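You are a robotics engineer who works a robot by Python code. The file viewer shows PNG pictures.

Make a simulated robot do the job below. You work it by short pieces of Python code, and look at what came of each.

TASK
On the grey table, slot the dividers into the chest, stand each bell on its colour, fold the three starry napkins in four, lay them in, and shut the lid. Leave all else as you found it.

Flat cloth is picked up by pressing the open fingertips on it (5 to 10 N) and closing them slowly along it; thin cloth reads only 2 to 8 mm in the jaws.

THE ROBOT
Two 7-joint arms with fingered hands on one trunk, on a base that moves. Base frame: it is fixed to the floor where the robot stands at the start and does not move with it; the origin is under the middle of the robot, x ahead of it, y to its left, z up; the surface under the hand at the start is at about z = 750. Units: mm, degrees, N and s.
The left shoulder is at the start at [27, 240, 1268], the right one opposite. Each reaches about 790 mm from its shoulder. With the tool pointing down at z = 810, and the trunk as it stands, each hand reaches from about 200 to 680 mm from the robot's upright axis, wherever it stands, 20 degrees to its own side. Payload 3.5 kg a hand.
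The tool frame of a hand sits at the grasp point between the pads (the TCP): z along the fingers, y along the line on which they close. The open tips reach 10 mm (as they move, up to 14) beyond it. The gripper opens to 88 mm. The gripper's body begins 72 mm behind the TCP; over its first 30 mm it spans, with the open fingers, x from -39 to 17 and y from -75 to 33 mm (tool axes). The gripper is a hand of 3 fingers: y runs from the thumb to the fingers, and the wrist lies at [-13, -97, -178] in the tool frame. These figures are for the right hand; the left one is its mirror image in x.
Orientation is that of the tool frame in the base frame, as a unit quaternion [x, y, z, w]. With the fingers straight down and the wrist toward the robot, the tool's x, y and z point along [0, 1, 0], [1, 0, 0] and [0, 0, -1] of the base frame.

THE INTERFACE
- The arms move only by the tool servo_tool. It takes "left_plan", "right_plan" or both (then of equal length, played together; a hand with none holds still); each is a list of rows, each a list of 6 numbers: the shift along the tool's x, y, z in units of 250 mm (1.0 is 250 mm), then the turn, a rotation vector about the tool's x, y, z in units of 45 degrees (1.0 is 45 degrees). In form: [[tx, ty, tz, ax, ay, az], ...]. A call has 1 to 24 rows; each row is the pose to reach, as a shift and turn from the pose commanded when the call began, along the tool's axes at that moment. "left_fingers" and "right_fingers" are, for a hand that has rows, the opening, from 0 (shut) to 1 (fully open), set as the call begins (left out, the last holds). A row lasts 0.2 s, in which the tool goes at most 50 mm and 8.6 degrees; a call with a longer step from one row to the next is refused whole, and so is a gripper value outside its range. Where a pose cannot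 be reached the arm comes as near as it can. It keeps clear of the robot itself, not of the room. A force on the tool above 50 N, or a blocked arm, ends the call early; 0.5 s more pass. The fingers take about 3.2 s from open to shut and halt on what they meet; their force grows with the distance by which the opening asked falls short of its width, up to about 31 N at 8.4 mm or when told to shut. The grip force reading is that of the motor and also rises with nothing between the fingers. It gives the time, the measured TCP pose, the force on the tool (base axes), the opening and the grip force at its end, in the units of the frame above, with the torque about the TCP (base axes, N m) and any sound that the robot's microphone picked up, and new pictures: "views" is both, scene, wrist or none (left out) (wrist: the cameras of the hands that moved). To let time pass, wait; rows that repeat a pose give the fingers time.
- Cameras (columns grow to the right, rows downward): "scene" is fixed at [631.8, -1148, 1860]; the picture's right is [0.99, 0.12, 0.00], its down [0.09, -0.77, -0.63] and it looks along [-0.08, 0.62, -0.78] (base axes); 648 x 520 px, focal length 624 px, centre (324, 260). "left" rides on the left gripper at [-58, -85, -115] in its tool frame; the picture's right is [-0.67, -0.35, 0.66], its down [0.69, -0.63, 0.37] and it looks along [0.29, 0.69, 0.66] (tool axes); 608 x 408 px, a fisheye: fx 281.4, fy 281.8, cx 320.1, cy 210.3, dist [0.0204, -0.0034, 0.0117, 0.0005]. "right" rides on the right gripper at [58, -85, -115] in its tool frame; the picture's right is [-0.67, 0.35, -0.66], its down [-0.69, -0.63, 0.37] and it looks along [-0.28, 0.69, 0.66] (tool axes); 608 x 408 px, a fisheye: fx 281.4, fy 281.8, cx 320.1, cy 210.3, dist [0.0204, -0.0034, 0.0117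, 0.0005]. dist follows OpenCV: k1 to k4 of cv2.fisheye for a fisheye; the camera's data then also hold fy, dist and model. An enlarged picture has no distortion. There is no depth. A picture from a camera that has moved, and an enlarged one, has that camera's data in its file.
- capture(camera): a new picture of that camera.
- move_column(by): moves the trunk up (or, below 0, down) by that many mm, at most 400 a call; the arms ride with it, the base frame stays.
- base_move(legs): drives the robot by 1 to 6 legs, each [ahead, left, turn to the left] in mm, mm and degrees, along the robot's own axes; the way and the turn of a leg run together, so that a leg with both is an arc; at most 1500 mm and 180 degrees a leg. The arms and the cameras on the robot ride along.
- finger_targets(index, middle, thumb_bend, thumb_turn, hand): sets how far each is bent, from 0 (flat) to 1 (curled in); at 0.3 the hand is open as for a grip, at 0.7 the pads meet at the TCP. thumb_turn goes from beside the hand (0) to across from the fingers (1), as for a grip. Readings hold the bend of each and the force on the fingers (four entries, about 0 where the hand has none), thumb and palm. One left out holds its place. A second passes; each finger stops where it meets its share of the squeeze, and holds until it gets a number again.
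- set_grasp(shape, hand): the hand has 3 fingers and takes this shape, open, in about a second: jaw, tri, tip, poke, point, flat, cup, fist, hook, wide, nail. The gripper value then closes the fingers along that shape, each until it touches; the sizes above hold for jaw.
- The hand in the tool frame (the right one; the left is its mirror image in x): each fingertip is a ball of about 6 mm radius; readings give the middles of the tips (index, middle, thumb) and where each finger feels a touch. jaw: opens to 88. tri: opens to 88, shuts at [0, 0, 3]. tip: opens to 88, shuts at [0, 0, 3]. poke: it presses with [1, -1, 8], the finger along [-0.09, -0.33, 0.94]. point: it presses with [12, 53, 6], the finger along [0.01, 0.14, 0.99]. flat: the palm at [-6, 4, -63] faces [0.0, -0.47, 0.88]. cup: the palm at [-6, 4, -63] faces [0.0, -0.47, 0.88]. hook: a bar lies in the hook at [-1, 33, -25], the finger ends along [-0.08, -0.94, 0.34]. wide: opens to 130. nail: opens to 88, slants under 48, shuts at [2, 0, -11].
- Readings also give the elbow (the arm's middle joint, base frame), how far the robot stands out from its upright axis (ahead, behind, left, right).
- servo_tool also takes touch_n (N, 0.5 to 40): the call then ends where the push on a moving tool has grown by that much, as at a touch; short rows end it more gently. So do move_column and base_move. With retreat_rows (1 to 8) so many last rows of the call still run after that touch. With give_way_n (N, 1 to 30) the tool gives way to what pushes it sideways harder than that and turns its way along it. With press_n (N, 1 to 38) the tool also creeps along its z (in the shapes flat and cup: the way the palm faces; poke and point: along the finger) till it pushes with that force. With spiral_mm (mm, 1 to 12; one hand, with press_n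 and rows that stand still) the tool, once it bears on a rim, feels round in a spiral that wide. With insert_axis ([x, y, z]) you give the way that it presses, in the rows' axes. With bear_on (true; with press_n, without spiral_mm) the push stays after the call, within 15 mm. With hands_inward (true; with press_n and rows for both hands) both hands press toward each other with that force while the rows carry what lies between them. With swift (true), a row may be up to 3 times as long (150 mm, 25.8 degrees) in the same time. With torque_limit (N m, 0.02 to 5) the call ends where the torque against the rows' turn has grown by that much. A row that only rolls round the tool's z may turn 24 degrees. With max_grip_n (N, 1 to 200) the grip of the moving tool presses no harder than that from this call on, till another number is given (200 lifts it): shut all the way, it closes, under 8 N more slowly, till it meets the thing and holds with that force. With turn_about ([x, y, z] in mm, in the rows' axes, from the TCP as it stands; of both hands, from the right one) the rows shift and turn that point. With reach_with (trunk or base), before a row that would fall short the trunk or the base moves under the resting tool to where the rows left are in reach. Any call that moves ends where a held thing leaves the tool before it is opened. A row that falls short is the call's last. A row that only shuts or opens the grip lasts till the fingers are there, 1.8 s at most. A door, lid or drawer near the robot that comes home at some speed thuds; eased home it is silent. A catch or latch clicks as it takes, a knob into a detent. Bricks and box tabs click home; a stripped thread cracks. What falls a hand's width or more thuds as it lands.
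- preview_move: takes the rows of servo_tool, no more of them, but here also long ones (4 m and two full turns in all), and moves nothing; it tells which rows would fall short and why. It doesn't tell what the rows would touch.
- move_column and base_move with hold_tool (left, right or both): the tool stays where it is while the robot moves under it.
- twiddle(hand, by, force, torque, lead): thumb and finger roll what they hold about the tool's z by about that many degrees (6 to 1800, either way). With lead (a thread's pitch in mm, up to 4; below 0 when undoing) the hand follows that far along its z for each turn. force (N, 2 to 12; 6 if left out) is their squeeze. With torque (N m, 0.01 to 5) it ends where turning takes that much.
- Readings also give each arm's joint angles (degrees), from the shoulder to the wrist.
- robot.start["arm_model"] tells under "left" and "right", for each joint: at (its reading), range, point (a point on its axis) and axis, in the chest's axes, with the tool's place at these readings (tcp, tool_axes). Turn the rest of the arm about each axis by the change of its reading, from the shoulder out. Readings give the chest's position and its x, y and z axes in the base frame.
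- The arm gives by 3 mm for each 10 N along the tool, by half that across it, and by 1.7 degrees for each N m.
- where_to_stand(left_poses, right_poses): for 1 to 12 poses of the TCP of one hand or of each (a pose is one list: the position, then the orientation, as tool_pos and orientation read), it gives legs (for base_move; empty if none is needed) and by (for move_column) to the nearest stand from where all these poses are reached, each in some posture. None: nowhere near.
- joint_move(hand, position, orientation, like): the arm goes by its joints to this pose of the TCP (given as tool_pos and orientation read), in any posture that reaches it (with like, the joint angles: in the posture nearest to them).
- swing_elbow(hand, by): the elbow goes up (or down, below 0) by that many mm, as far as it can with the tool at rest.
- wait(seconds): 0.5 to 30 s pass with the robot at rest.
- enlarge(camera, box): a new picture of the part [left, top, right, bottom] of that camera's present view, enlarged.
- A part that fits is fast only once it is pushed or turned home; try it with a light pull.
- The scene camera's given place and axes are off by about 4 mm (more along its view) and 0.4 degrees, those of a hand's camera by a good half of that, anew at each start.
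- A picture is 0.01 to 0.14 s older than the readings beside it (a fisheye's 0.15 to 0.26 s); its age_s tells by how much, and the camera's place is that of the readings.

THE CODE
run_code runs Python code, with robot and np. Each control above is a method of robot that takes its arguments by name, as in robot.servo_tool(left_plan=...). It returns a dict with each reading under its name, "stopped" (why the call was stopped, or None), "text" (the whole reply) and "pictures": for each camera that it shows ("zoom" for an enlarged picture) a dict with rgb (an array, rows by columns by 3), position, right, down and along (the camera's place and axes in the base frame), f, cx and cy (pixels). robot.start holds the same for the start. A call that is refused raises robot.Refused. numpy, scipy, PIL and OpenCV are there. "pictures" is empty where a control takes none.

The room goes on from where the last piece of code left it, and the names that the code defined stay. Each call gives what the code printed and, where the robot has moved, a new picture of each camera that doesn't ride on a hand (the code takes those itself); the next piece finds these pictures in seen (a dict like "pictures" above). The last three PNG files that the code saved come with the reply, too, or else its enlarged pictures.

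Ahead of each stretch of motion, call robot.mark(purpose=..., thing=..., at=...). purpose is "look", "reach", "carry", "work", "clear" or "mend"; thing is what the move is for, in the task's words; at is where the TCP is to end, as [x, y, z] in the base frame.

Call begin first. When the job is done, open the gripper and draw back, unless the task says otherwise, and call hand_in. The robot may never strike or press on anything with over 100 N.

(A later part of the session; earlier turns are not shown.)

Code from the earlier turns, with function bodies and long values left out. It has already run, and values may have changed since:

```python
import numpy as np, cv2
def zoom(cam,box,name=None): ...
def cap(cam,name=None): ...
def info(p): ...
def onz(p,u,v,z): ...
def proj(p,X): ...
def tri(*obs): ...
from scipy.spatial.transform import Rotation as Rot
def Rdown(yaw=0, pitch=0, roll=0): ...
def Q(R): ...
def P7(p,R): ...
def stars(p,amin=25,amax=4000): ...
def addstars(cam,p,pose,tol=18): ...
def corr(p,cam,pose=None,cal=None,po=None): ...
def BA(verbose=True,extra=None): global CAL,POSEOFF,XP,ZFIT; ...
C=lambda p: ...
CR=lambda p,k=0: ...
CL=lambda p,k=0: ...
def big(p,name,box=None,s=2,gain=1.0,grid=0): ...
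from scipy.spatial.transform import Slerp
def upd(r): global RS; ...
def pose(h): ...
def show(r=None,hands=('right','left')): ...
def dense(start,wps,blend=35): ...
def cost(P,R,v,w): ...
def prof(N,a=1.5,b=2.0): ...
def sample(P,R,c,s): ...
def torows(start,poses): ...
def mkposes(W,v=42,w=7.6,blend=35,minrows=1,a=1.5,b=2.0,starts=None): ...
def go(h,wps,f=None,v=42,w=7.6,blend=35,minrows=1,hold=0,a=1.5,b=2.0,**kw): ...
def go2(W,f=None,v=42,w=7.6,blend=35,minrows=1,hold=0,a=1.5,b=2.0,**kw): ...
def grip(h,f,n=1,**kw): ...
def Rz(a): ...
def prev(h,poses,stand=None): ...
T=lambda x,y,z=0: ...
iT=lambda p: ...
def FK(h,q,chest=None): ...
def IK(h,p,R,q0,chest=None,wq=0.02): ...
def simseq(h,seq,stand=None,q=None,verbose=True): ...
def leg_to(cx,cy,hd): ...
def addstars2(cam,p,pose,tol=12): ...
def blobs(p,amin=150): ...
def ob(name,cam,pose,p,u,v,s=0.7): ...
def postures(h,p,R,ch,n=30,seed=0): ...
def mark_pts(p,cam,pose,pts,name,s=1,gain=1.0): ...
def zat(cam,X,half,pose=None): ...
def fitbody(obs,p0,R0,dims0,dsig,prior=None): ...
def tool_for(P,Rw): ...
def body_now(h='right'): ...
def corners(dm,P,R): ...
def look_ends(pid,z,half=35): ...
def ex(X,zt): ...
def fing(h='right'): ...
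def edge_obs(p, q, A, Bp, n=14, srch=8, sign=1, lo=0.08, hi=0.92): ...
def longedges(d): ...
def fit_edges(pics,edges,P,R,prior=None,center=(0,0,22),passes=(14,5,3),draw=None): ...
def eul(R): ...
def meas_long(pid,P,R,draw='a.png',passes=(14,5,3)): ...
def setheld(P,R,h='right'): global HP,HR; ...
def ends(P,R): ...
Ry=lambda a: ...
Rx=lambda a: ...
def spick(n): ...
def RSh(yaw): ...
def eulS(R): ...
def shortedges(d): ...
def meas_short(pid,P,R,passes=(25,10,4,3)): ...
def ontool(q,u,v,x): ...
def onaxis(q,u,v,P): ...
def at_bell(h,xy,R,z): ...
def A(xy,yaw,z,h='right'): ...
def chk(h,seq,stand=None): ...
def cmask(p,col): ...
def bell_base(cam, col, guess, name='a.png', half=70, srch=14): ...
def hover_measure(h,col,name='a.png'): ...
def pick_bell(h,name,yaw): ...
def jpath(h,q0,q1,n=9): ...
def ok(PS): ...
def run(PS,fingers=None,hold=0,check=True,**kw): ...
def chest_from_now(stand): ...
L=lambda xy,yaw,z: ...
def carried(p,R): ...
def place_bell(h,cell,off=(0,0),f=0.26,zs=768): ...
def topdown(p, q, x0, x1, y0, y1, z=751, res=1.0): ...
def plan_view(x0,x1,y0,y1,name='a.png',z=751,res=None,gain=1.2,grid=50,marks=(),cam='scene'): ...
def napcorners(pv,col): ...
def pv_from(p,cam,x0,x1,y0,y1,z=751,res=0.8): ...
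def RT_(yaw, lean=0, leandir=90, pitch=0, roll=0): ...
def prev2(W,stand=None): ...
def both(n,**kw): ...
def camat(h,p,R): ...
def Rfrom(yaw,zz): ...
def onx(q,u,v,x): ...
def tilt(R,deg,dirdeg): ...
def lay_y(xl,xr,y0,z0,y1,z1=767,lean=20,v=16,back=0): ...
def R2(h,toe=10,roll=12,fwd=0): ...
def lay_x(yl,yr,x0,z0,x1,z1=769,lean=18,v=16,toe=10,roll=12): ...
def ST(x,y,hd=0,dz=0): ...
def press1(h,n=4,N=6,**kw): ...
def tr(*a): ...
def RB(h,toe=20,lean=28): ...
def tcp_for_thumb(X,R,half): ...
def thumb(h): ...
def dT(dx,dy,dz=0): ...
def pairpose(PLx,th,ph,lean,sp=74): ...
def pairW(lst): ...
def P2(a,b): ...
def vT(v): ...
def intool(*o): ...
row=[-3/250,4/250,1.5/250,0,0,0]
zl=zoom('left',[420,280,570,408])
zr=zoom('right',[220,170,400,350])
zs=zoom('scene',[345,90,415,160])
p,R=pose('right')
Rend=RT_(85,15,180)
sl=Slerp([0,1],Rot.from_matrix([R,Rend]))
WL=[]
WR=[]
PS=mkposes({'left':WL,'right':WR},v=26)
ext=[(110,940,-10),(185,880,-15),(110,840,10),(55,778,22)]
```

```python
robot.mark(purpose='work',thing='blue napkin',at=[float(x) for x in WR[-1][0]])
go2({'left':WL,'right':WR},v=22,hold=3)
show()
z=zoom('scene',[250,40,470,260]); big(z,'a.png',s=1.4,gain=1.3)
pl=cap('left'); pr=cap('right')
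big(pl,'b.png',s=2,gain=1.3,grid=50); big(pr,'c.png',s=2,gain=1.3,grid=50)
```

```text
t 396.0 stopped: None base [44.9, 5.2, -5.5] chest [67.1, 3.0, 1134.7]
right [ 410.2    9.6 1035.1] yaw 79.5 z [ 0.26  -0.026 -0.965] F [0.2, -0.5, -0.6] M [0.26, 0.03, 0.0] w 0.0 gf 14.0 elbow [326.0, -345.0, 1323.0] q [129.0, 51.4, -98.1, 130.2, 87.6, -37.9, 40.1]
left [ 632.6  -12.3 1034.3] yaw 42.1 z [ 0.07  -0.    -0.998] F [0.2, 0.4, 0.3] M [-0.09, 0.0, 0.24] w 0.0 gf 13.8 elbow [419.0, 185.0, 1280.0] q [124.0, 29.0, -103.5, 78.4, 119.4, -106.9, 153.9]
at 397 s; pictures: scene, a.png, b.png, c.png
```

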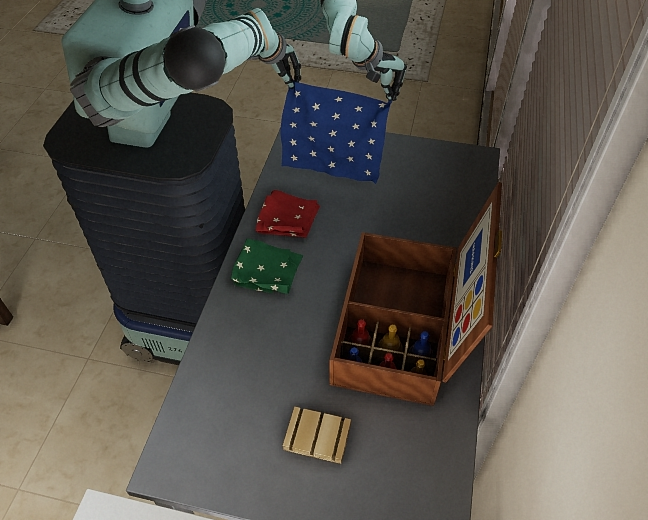

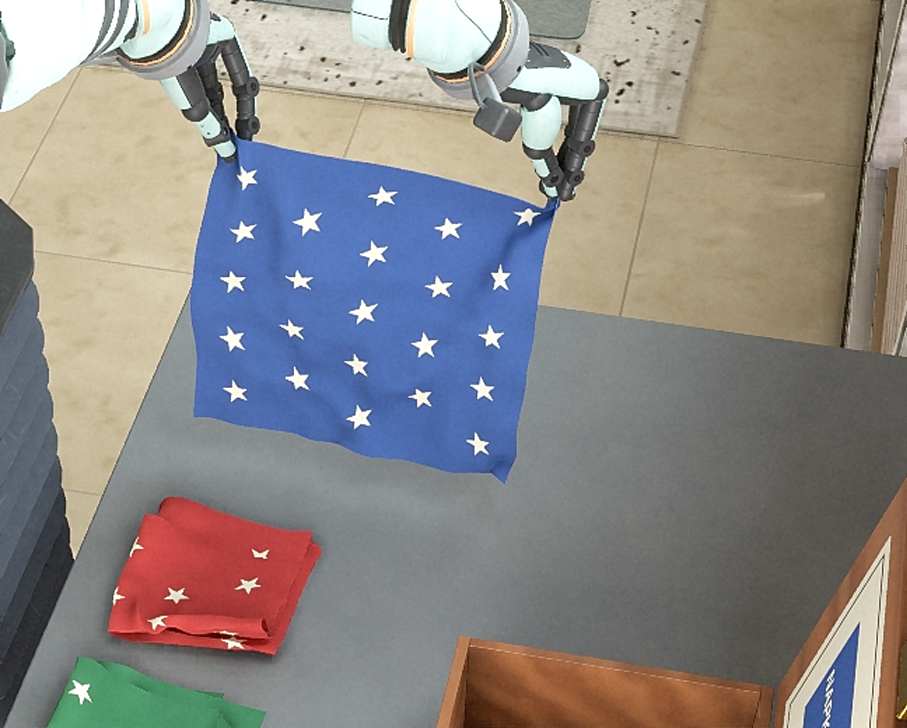

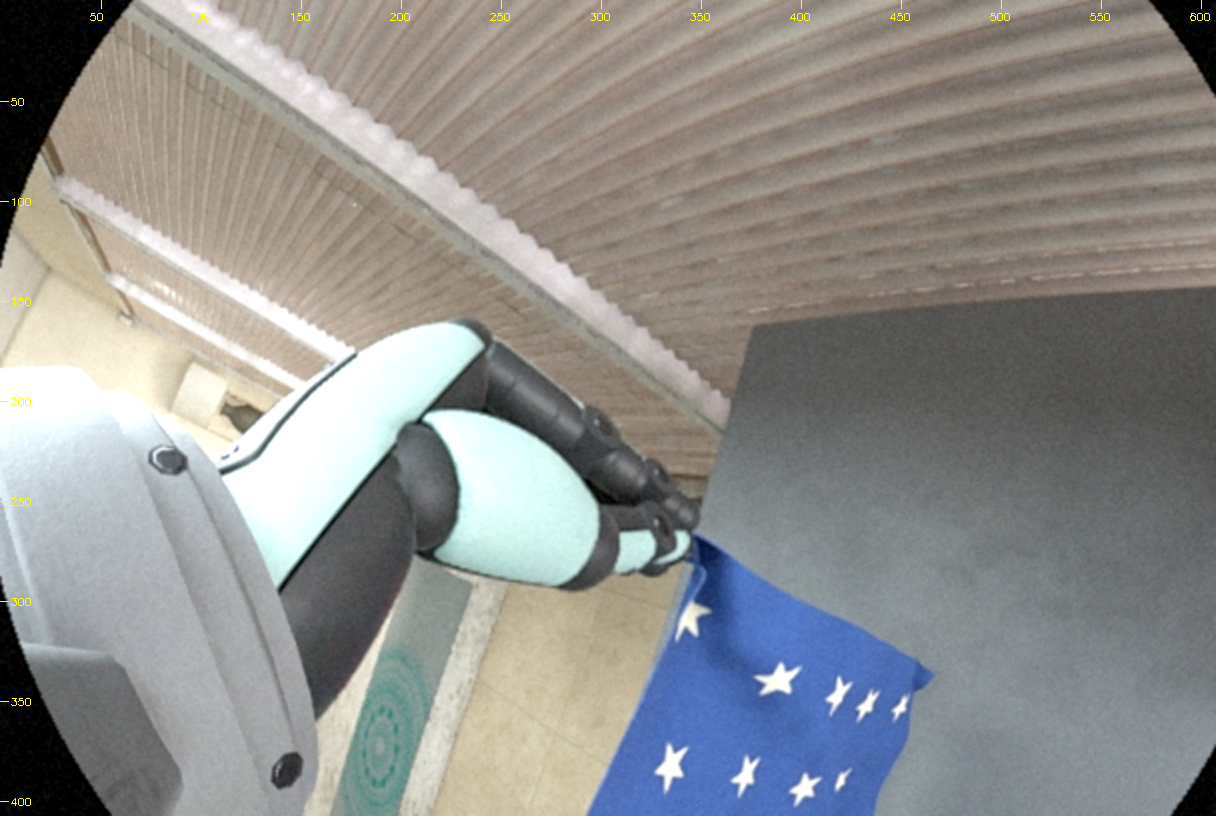

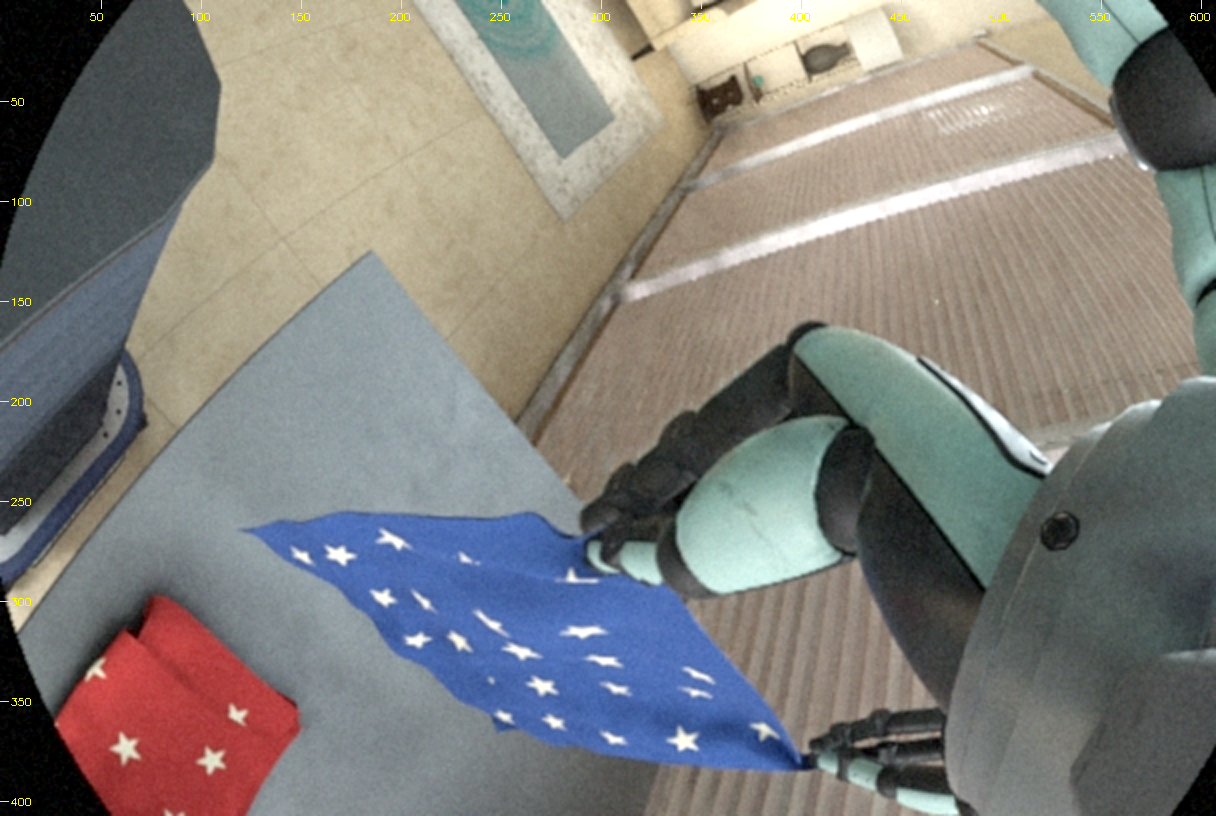

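```python
cz=corr(z,'scene'); cr=corr(pr,'right'); cl=corr(pl,'left'); f=1/1.4
def S(a,b,c=None): 
    return tr((cz,a[0]*f,a[1]*f),((c or cr),*b))
print('near bot',S((193,416),(121,264.5)))
print('far bot',S((505,484),(249,365)),S((505,484),(467,338),cl))
print('near col',[S(a,b) for a,b in [((235,391),(150,277)),((233,339),(170,277)),((233,282),(196,269)),((243,231),(233,279)),((247,178),(285,287))]])
print('mid col',[S(a,b) for a,b in [((359,417),(208,319)),((357,365),(229,320)),((364,311),(260,326)),((374,253),(302,331)),((383,196),(348,337))]])
print('far col',[S(a,b) for a,b in [((478,444),(252,358)),((483,389),(276,361)),((490,337),(307,369)),((500,277),(342,370)),((526,216),(383,366))]])
print('far col L',[S(a,b,cl) for a,b in [((478,444),(450,353)),((483,389),(434,353)),((490,337),(419,347)),((500,277),(389,340)),((526,216),(346,310))]])
```

```text
near bot (array([374.,  36., 797.]), [1.3, 1.3])
far bot (array([617.,  29., 786.]), [2.9, 2.9]) (array([613.,  32., 779.]), [1.3, 1.3])
near col [(array([405.,  43., 821.]), [0.1, 0.1]), (array([406.,  44., 871.]), [0.5, 0.5]), (array([405.,  52., 917.]), [0.1, 0.1]), (array([415.,  48., 964.]), [1.7, 1.7]), (array([ 421.,   45., 1012.]), [1.2, 1.2])]
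mid col [(array([500.,  48., 811.]), [1.7, 1.7]), (array([498.,  51., 859.]), [1.2, 1.2]), (array([502.,  51., 909.]), [0.4, 0.4]), (array([508.,  53., 959.]), [0.5, 0.5]), (array([ 514.,   53., 1007.]), [0.3, 0.3])]
far col [(array([593.,  36., 814.]), [1.9, 1.9]), (array([592.,  40., 862.]), [0.4, 0.4]), (array([595.,  38., 913.]), [0.6, 0.6]), (array([598.,  45., 960.]), [0.2, 0.2]), (array([ 611.,   58., 1002.]), [0.3, 0.3])]
far col L [(array([591.,  41., 807.]), [0.3, 0.3]), (array([590.,  43., 859.]), [1.2, 1.2]), (array([594.,  41., 910.]), [0.1, 0.1]), (array([597.,  46., 959.]), [0.8, 0.8]), (array([ 610.,   59., 1002.]), [1.1, 1.1])]
at 397 s; pictures: none, as the robot has not moved
```

```python
def Sw(y,z,ln,dx=0,bl=20,yl=48):
    return {'left':(T(631+dx,y,z),RT_(yl,ln,-90),bl),'right':(T(406+dx,y,z-7),tilt(RT_(85,ln,-90),13,180),bl)}
def SW(lst): 
    ps=[Sw(*a) for a in lst]; return {h:[q[h] for q in ps] for h in ('left','right')}
W=SW([(52,1008,-2),(90,992,-5),(130,965,-6),(162,927,-4),(176,893,0)])
robot.mark(purpose='work',thing='blue napkin',at=[float(x) for x in W['right'][-1][0]])
go2(W,v=17,hold=3)
show()
z=zoom('scene',[250,60,450,240]); big(z,'a.png',s=1.5,gain=1.3,grid=50)
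pl=cap('left'); pr=cap('right')
big(pl,'b.png',s=2,gain=1.3,grid=50); big(pr,'c.png',s=2,gain=1.3,grid=50)
```

```text
t 400.9 stopped: None base [44.9, 5.2, -5.5] chest [67.4, 4.1, 1134.7]
right [420.9 134.7 886.8] yaw 79.6 z [ 0.223 -0.025 -0.974] F [0.2, -0.6, 0.4] M [0.14, -0.06, -0.06] w 0.0 gf 13.7 elbow [400.0, -212.0, 1197.0] q [110.4, 18.4, -99.2, 107.1, 62.1, -43.2, 59.2]
left [645.8 111.7 893.8] yaw 42.2 z [ 0.003 -0.003 -1.   ] F [-0.4, 0.2, 0.2] M [-0.19, -0.06, 0.03] w 0.0 gf 13.7 elbow [440.0, 280.0, 1209.0] q [106.8, 42.9, -107.9, 90.5, 97.7, -92.7, 151.1]
at 401 s; pictures: scene, a.png, b.png, c.png
```

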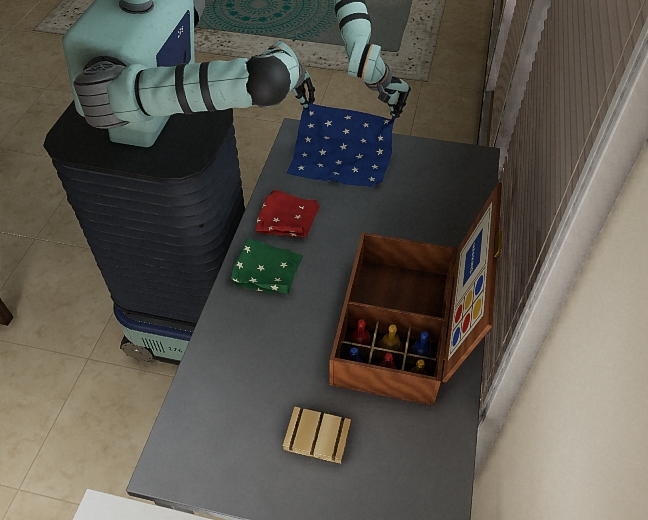

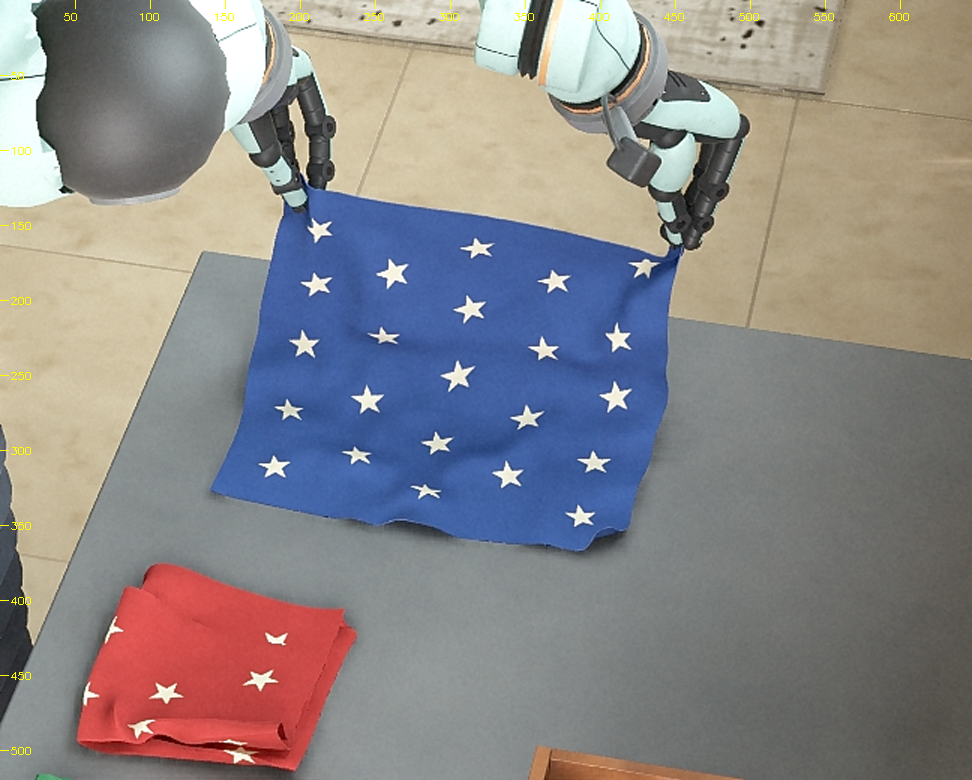

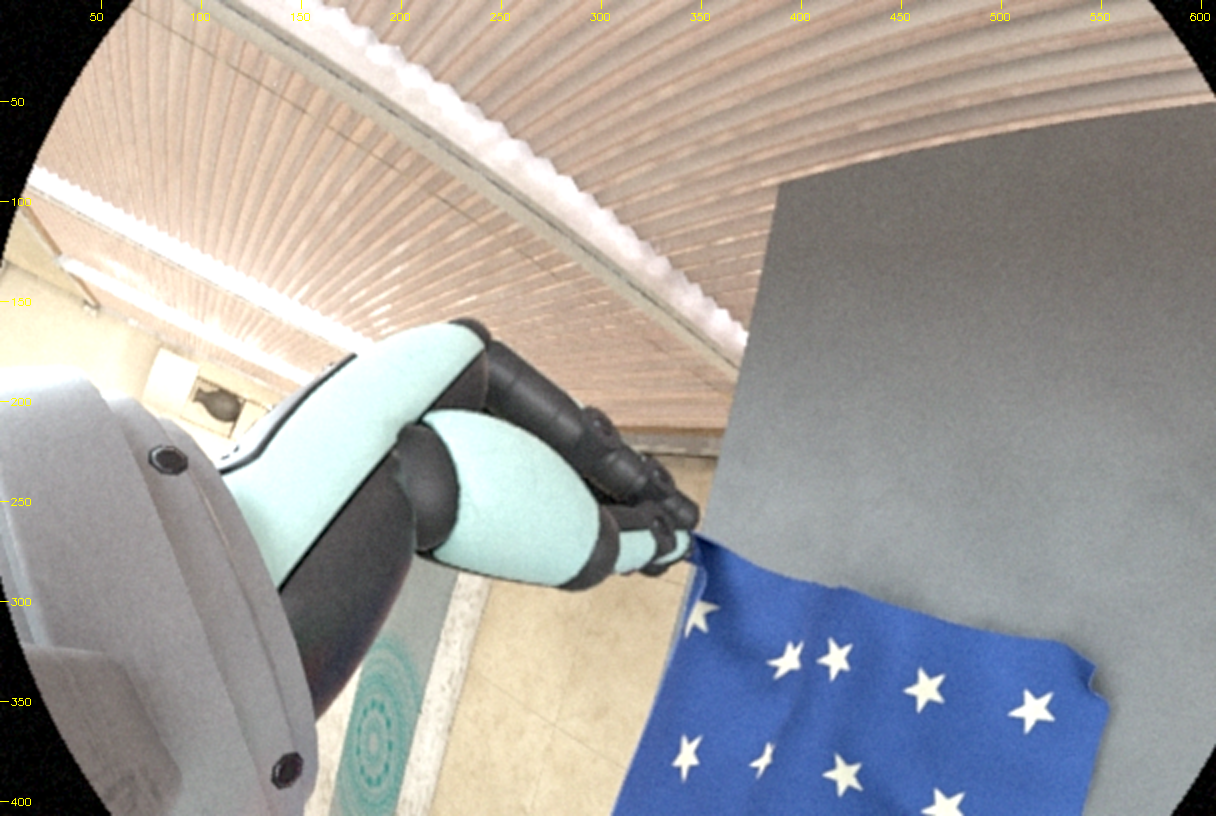

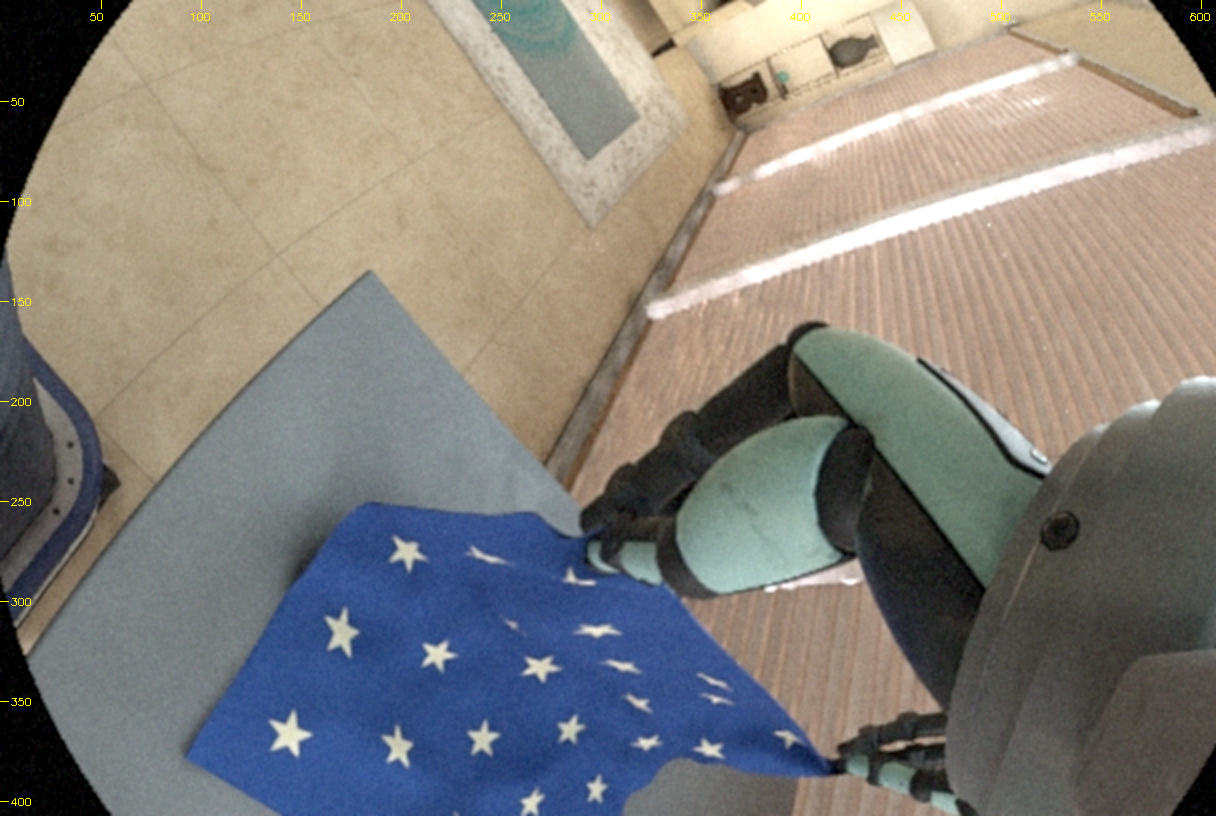

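```python
cz=corr(z,'scene'); cr=corr(pr,'right'); cl=corr(pl,'left'); f=1/1.5
print('near bot',S((211,491),(93,378)))
print('far bot',S((628,528),(548,333),cl), S((583,551),(555,354),cl))
print('near col',[S(a,b) for a,b in [((274,467),(145,367)),((289,410),(171,316)),((304,344),(203,276)),((317,285),(242,278)),((319,231),(287,288))]])
print('mid col',[S(a,b) for a,b in [((437,443),(242,369)),((458,375),(270,333)),((469,309),(311,333)),((477,248),(357,341))]])
print('far col L',[S(a,b,cl) for a,b in [((580,517),(516,355)),((594,462),(463,344)),((616,397),(417,329)),((619,339),(394,330)),((645,267),(348,308))]])
for uv in [(211,491),(300,508),(375,523),(450,532),(520,543),(583,551),(628,528),(655,440),(240,420)]: print(uv,iT(onz(cz,uv[0]*f,uv[1]*f,753)).round())
```

```text
near bot (array([378.,  57., 752.]), [0.5, 0.5])
far bot (array([622.,  63., 767.]), [5.6, 5.6]) (array([603.,  53., 754.]), [1.3, 1.3])
near col [(array([410.,  86., 752.]), [0.1, 0.1]), (array([407., 134., 754.]), [0.4, 0.4]), (array([406., 176., 772.]), [0.9, 0.9]), (array([415., 178., 816.]), [1.3, 1.3]), (array([419., 171., 863.]), [1.1, 1.1])]
mid col [(array([501., 128., 751.]), [0.3, 0.3]), (array([504., 174., 766.]), [0.9, 0.9]), (array([509., 180., 814.]), [0.4, 0.4]), (array([513., 177., 862.]), [0.6, 0.6])]
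far col L [(array([596.,  85., 750.]), [0.7, 0.7]), (array([596., 132., 751.]), [0.5, 0.5]), (array([602., 171., 770.]), [0.7, 0.7]), (array([600., 170., 816.]), [1.1, 1.1]), (array([610., 185., 859.]), [1.5, 1.5])]
(211, 491) [379.  56. 753.]
(300, 508) [434.  54. 753.]
(375, 523) [480.  51. 753.]
(450, 532) [525.  53. 753.]
(520, 543) [567.  53. 753.]
(583, 551) [604.  54. 753.]
(628, 528) [626.  79. 753.]
(655, 440) [630. 158. 753.]
(240, 420) [380. 121. 753.]
at 401 s; pictures: none, as the robot has not moved
```

```python
def Arc(al,r,ln,dx,bl=15,cy=176,cz_=762,dr=6):
    s,c=np.sin(np.radians(al)),np.cos(np.radians(al))
    return {'left':(T(631+dx,cy-r*s,cz_+r*c),RT_(48,ln,-90),bl),'right':(T(406+dx,cy-(r-dr)*s,cz_+(r-dr)*c),tilt(RT_(85,ln,-90),13,180),bl)}
def AW(lst):
    ps=[Arc(*a) for a in lst]; return {h:[q[h] for q in ps] for h in ('left','right')}
W=AW([(15,127,5,-3),(33,122,13,-7),(52,119,21,-11)])
robot.mark(purpose='work',thing='blue napkin',at=[float(x) for x in W['right'][-1][0]])
go2(W,v=17,hold=2)
show()
z=zoom('scene',[250,60,450,240]); big(z,'a.png',s=1.5,gain=1.3,grid=50)
pl=cap('left'); pr=cap('right')
big(pl,'b.png',s=2,gain=1.3,grid=50); big(pr,'c.png',s=2,gain=1.3,grid=50)
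```

```text
t 404.1 stopped: None base [44.9, 5.2, -5.5] chest [67.7, 2.6, 1133.6]
right [401.6  46.8 830.6] yaw 83.8 z [ 0.238  0.335 -0.911] F [-0.4, -1.0, -1.5] M [0.44, -0.15, -0.14] w 0.0 gf 14.0 elbow [357.0, -375.0, 1057.0] q [76.1, 41.0, -93.6, 120.9, 17.7, -28.3, 55.7]
left [625.4  19.2 834.3] yaw 40.5 z [ 0.033  0.353 -0.935] F [1.5, 0.6, -0.9] M [-0.07, 0.03, 0.23] w 0.0 gf 13.7 elbow [431.0, 121.0, 1139.0] q [103.7, 9.6, -115.4, 62.2, 109.9, -111.8, 157.7]
at 404 s; pictures: scene, a.png, b.png, c.png
```

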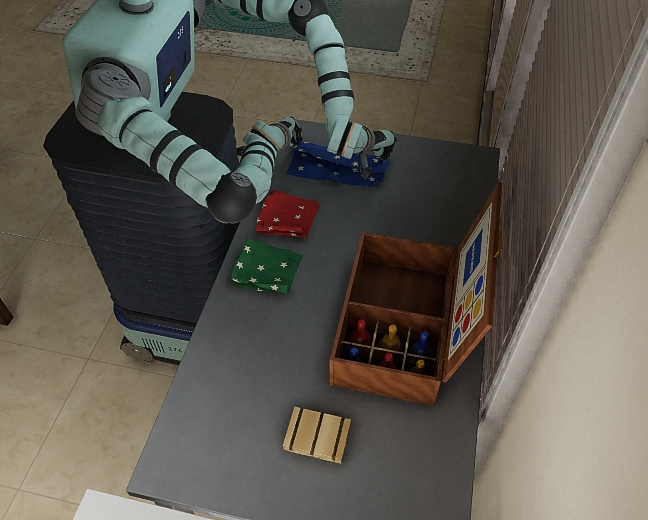

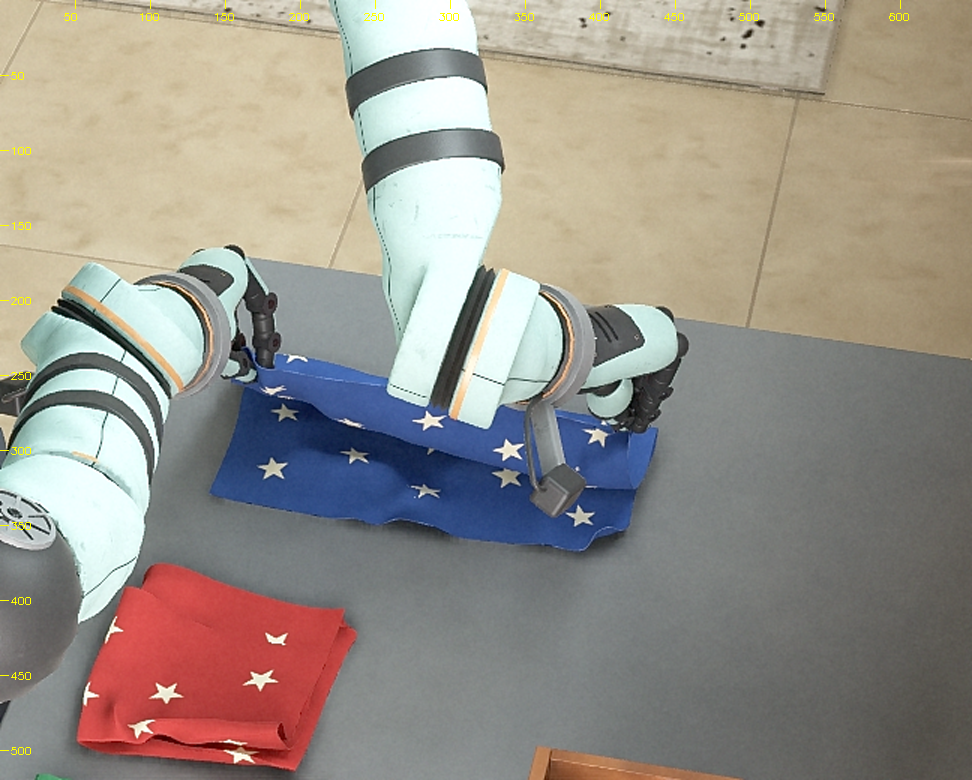

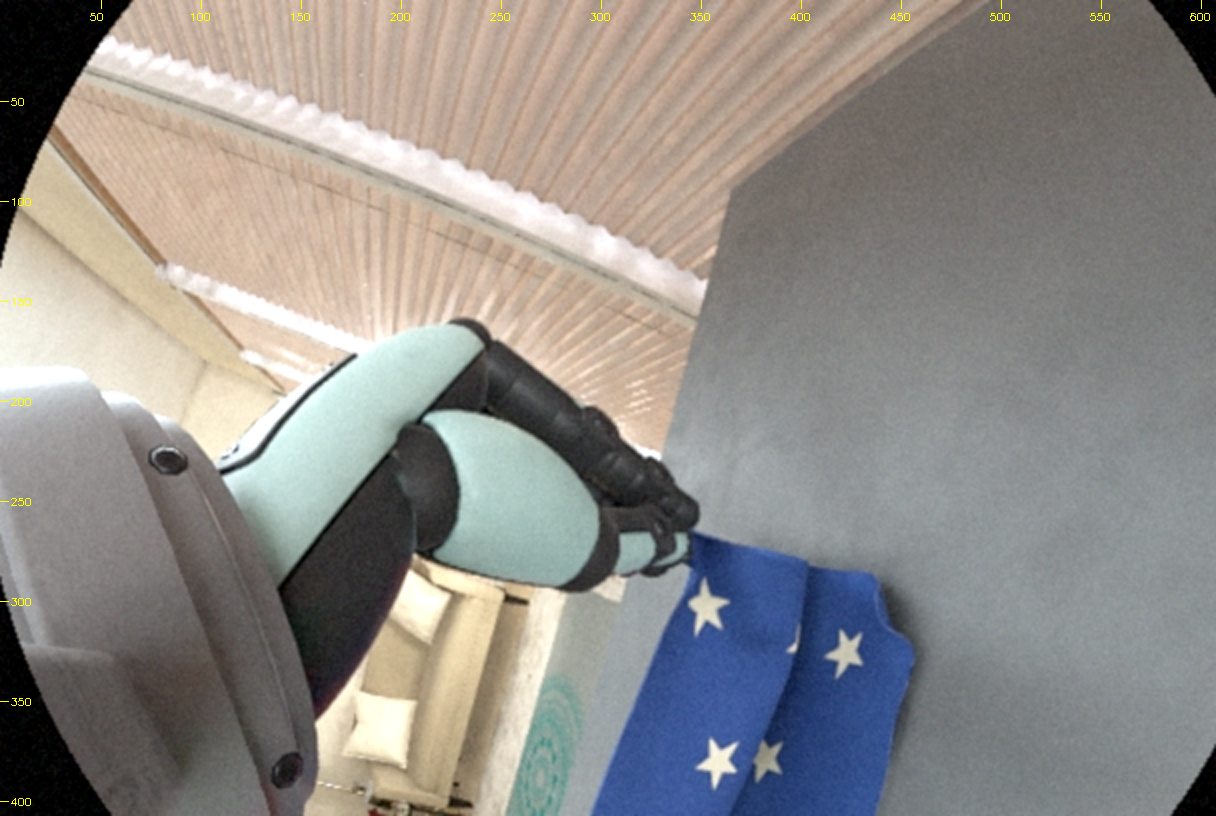

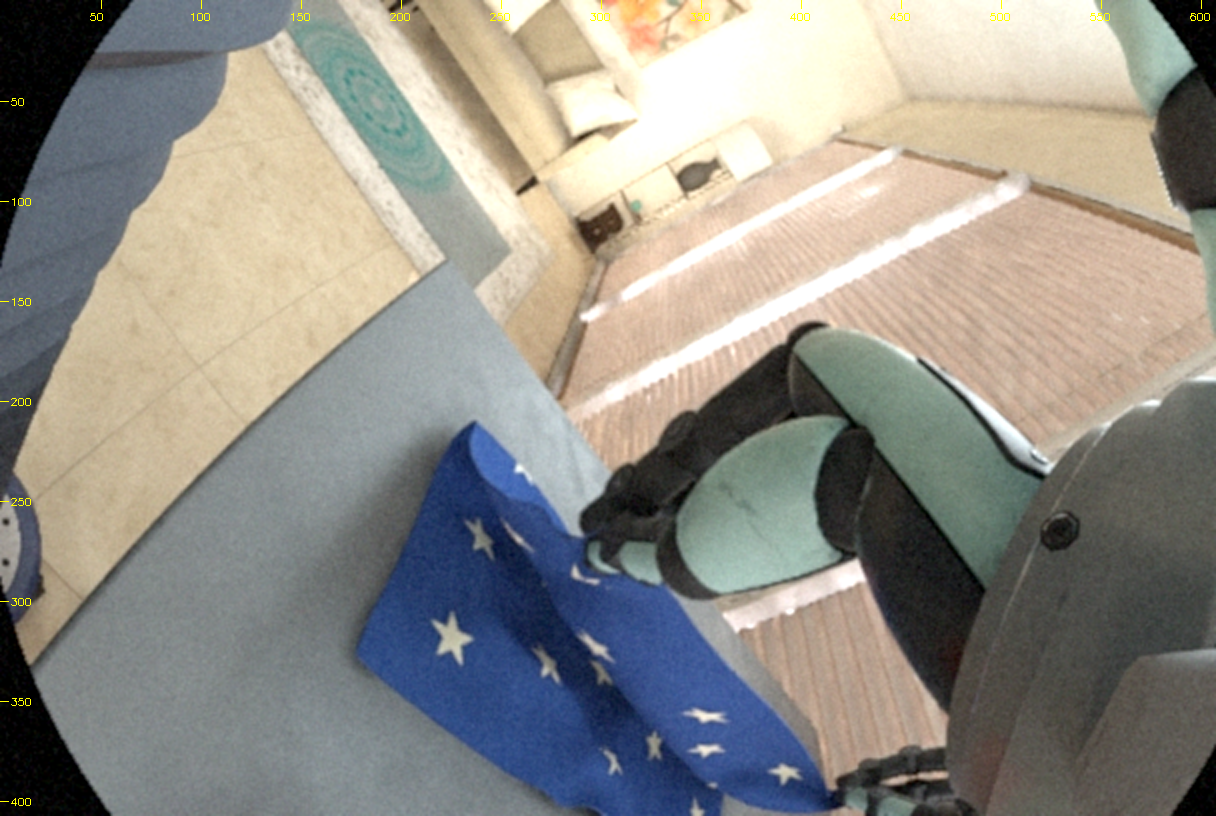

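```python
cz=corr(z,'scene'); cr=corr(pr,'right'); cl=corr(pl,'left'); f=1/1.5
print('near: r1',S((272,468),(226,319)),'r2',S((285,412),(241,268)),'r3',S((296,357),(261,234)),'r4',S((273,390),(258,267)))
print('far: r1',S((581,517),(423,326),cl),'r5',S((597,436),(353,303),cl),tr((cl,353,303),(cr,393,386)),'r4',S((578,468),(397,322),cl))
print('col4 r4.5',S((510,450),(359,382),cl),'mid r5',S((429,420),(353,357)))
print(iT(pose('left')[0]),iT(pose('right')[0]))
```

```text
near: r1 (array([409.,  84., 753.]), [0.1, 0.1]) r2 (array([405., 132., 755.]), [0.2, 0.2]) r3 (array([404., 168., 768.]), [0.3, 0.3]) r4 (array([402., 119., 781.]), [1.4, 1.4])
far: r1 (array([595., 100., 735.]), [0.4, 0.4]) r5 (array([602.,  89., 811.]), [0.5, 0.5]) (array([601., 100., 804.]), [0.8, 0.8]) r4 (array([604.,   2., 860.]), [3.8, 3.8])
col4 r4.5 (array([553.,  89., 791.]), [0.0, 0.0]) mid r5 (array([504.,  91., 803.]), [0.1, 0.1])
[620.33   81.761 834.3  ] [394.891  86.8   830.6  ]
at 404 s; pictures: none, as the robot has not moved
```

```python
W=SW([(112,868,13,-9),(155,890,3,-7),(186,888,-6,-6),(196,879,-8,-6)])
robot.mark(purpose='mend',thing='blue napkin',at=[float(x) for x in W['right'][-1][0]])
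go2(W,v=20,hold=2)
z=zoom('scene',[250,60,450,240]); big(z,'a.png',s=1.5,gain=1.3,grid=50)
pl=cap('left'); pr=cap('right')
big(pl,'b.png',s=2,gain=1.3,grid=50); big(pr,'c.png',s=2,gain=1.3,grid=50)
print(iT(pose('left')[0]),iT(pose('right')[0]))
```

```text
[624.859 195.487 880.3  ] [400.119 195.571 872.9  ]
at 407 s; pictures: scene, a.png, b.png, c.png
```

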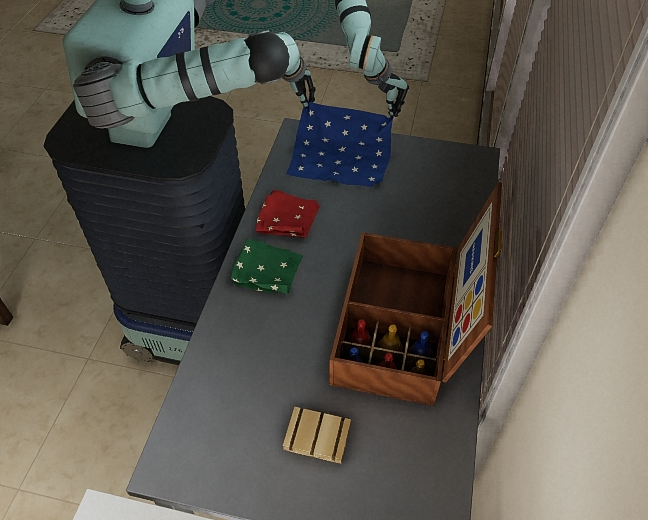

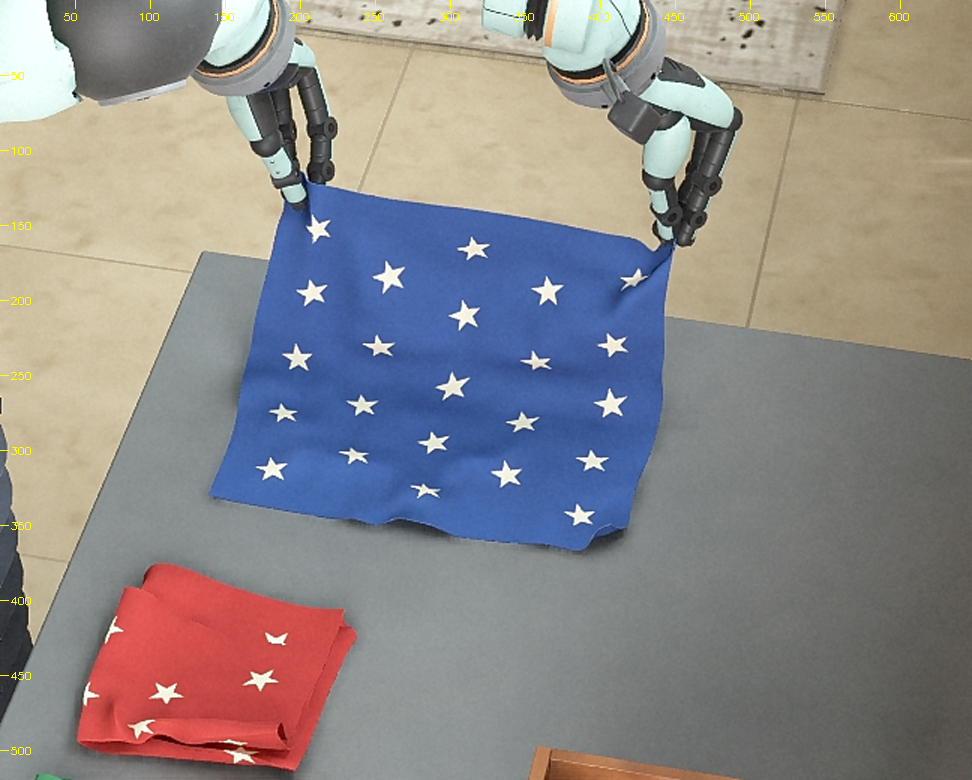

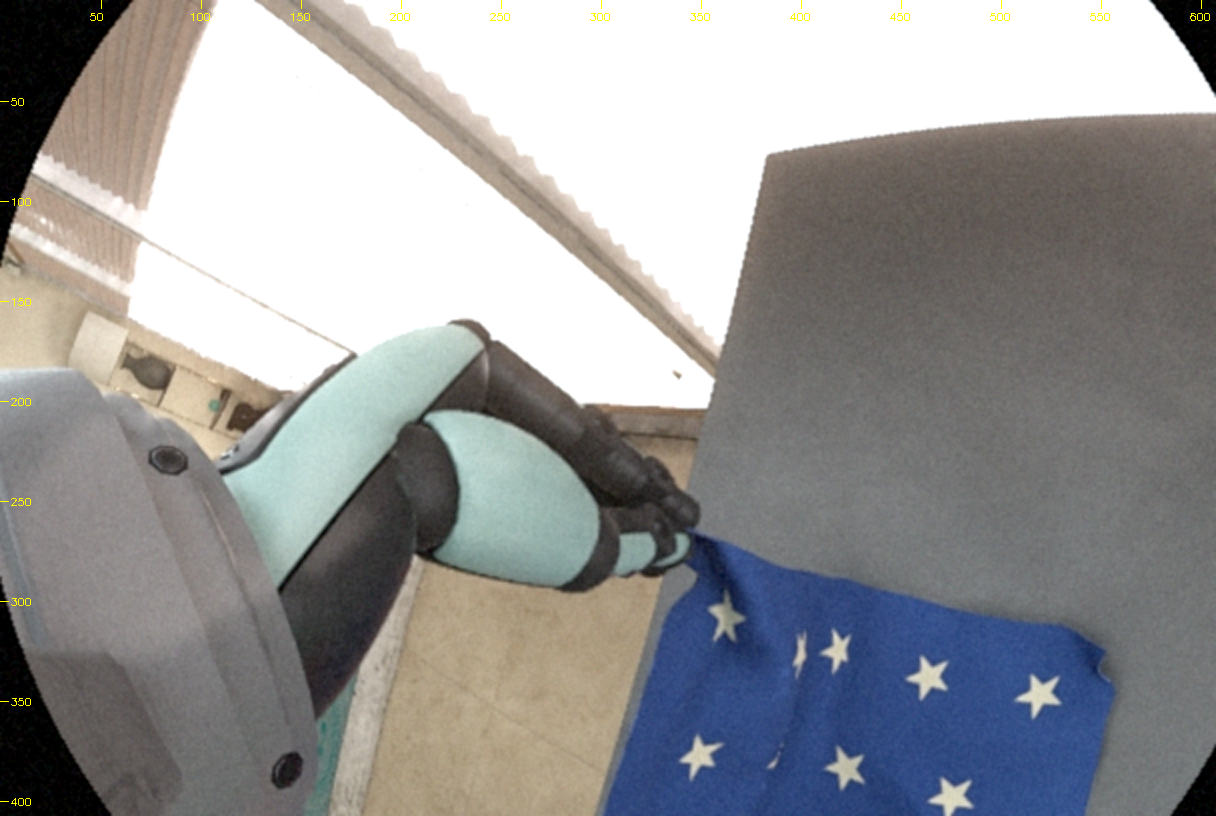

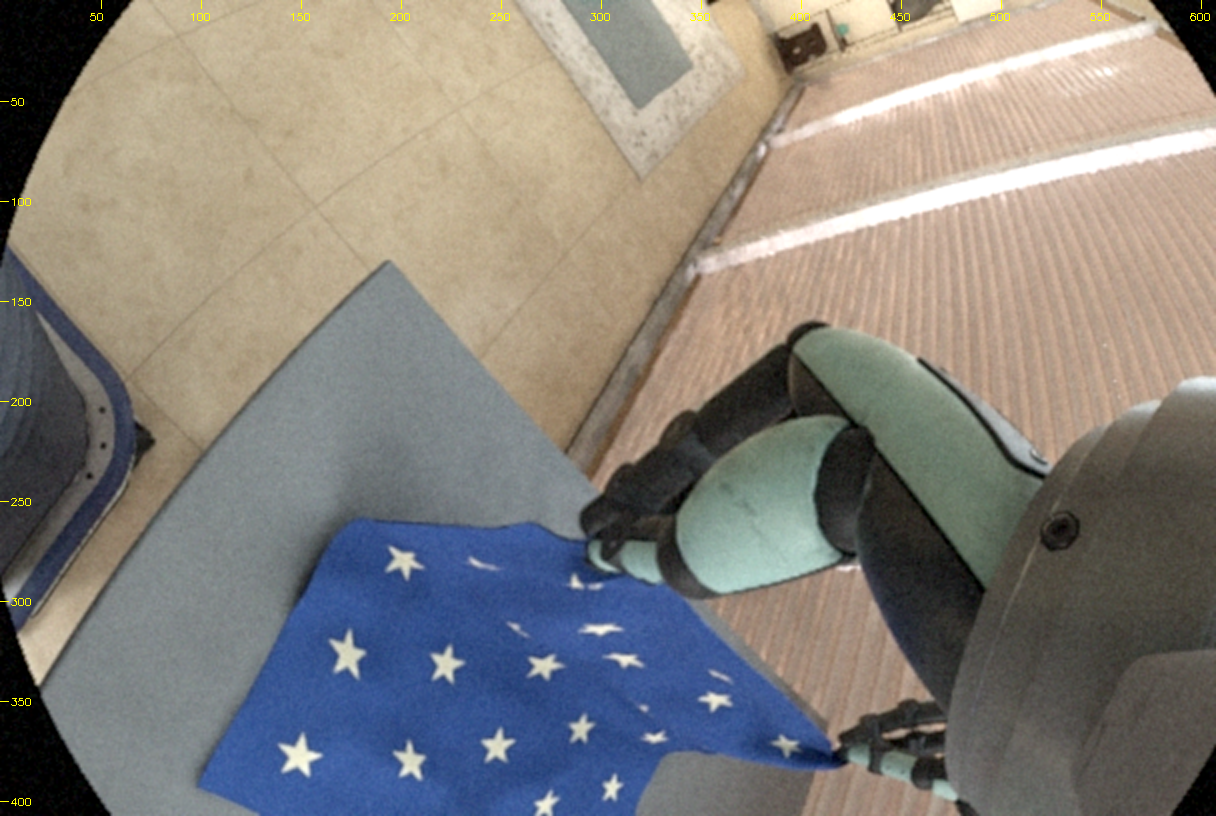

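```python
cz=corr(z,'scene'); cr=corr(pr,'right'); cl=corr(pl,'left'); f=1/1.5
print('near col',[S(a,b) for a,b in [((272,469),(150,378)),((284,413),(174,327)),((298,357),(201,281)),((312,293),(241,282)),((318,229),(288,291))]])
print('mid col',[S(a,b) for a,b in [((433,443),(249,373)),((453,386),(272,333)),((465,315),(312,330)),((473,249),(360,338))]])
print('far col L',[S(a,b,cl) for a,b in [((580,515),(519,348)),((593,461),(463,339)),((611,404),(418,325)),((613,345),(400,326)),((634,279),(363,309))]])
```

```text
near col [(array([410.,  83., 753.]), [0.3, 0.3]), (array([405., 131., 755.]), [0.1, 0.1]), (array([402., 176., 761.]), [0.7, 0.7]), (array([410., 185., 805.]), [0.7, 0.7]), (array([415., 185., 852.]), [1.2, 1.2])]
mid col [(array([499., 127., 752.]), [0.4, 0.4]), (array([501., 176., 756.]), [0.4, 0.4]), (array([505., 190., 801.]), [0.1, 0.1]), (array([508., 192., 851.]), [0.8, 0.8])]
far col L [(array([596.,  85., 751.]), [1.1, 1.1]), (array([595., 134., 750.]), [1.3, 1.3]), (array([599., 174., 762.]), [0.8, 0.8]), (array([597., 175., 806.]), [0.5, 0.5]), (array([605., 188., 847.]), [0.7, 0.7])]
at 407 s; pictures: none, as the robot has not moved
```

```python
W=AW([(10,119,0,-7,15,183,760),(33,119,10,-9,15,182,760),(55,118,19,-10,15,180,760),(72,117,25,-10,10,179,760),(81,116,28,-10,10,179,760)])
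print([iT(w[0]).round() for w in W['left']],[iT(w[0]).round() for w in W['right']])
robot.mark(purpose='work',thing='blue napkin',at=[float(x) for x in W['right'][-1][0]])
go2(W,v=17,hold=2)
show()
z=zoom('scene',[250,60,450,240]); big(z,'a.png',s=1.5,gain=1.3,grid=50)
pl=cap('left'); pr=cap('right')
big(pl,'b.png',s=2,gain=1.3,grid=50); big(pr,'c.png',s=2,gain=1.3,grid=50)
```

```text
[array([624., 162., 877.]), array([622., 117., 860.]), array([621.,  83., 828.]), array([621.,  68., 796.]), array([621.,  64., 778.])] [array([399., 163., 871.]), array([397., 120., 855.]), array([396.,  88., 824.]), array([396.,  73., 794.]), array([396.,  70., 777.])]
t 411.0 stopped: None base [44.9, 5.2, -5.5] chest [67.6, 2.2, 1133.0]
right [400.7  30.7 777.7] yaw 85.3 z [ 0.243  0.444 -0.863] F [-0.7, -2.2, -2.2] M [0.47, -0.29, -0.31] w 0.0 gf 13.9 elbow [313.0, -398.0, 994.0] q [60.6, 42.2, -89.1, 112.8, 0.6, -12.8, 49.8]
left [625.6   2.2 777.9] yaw 38.8 z [ 0.05   0.462 -0.885] F [0.4, -0.3, -0.3] M [-0.01, -0.07, 0.22] w 0.0 gf 14.4 elbow [392.0, 74.0, 1057.0] q [91.9, -5.5, -117.7, 35.8, 104.1, -113.6, 149.0]
at 411 s; pictures: scene, a.png, b.png, c.png
```

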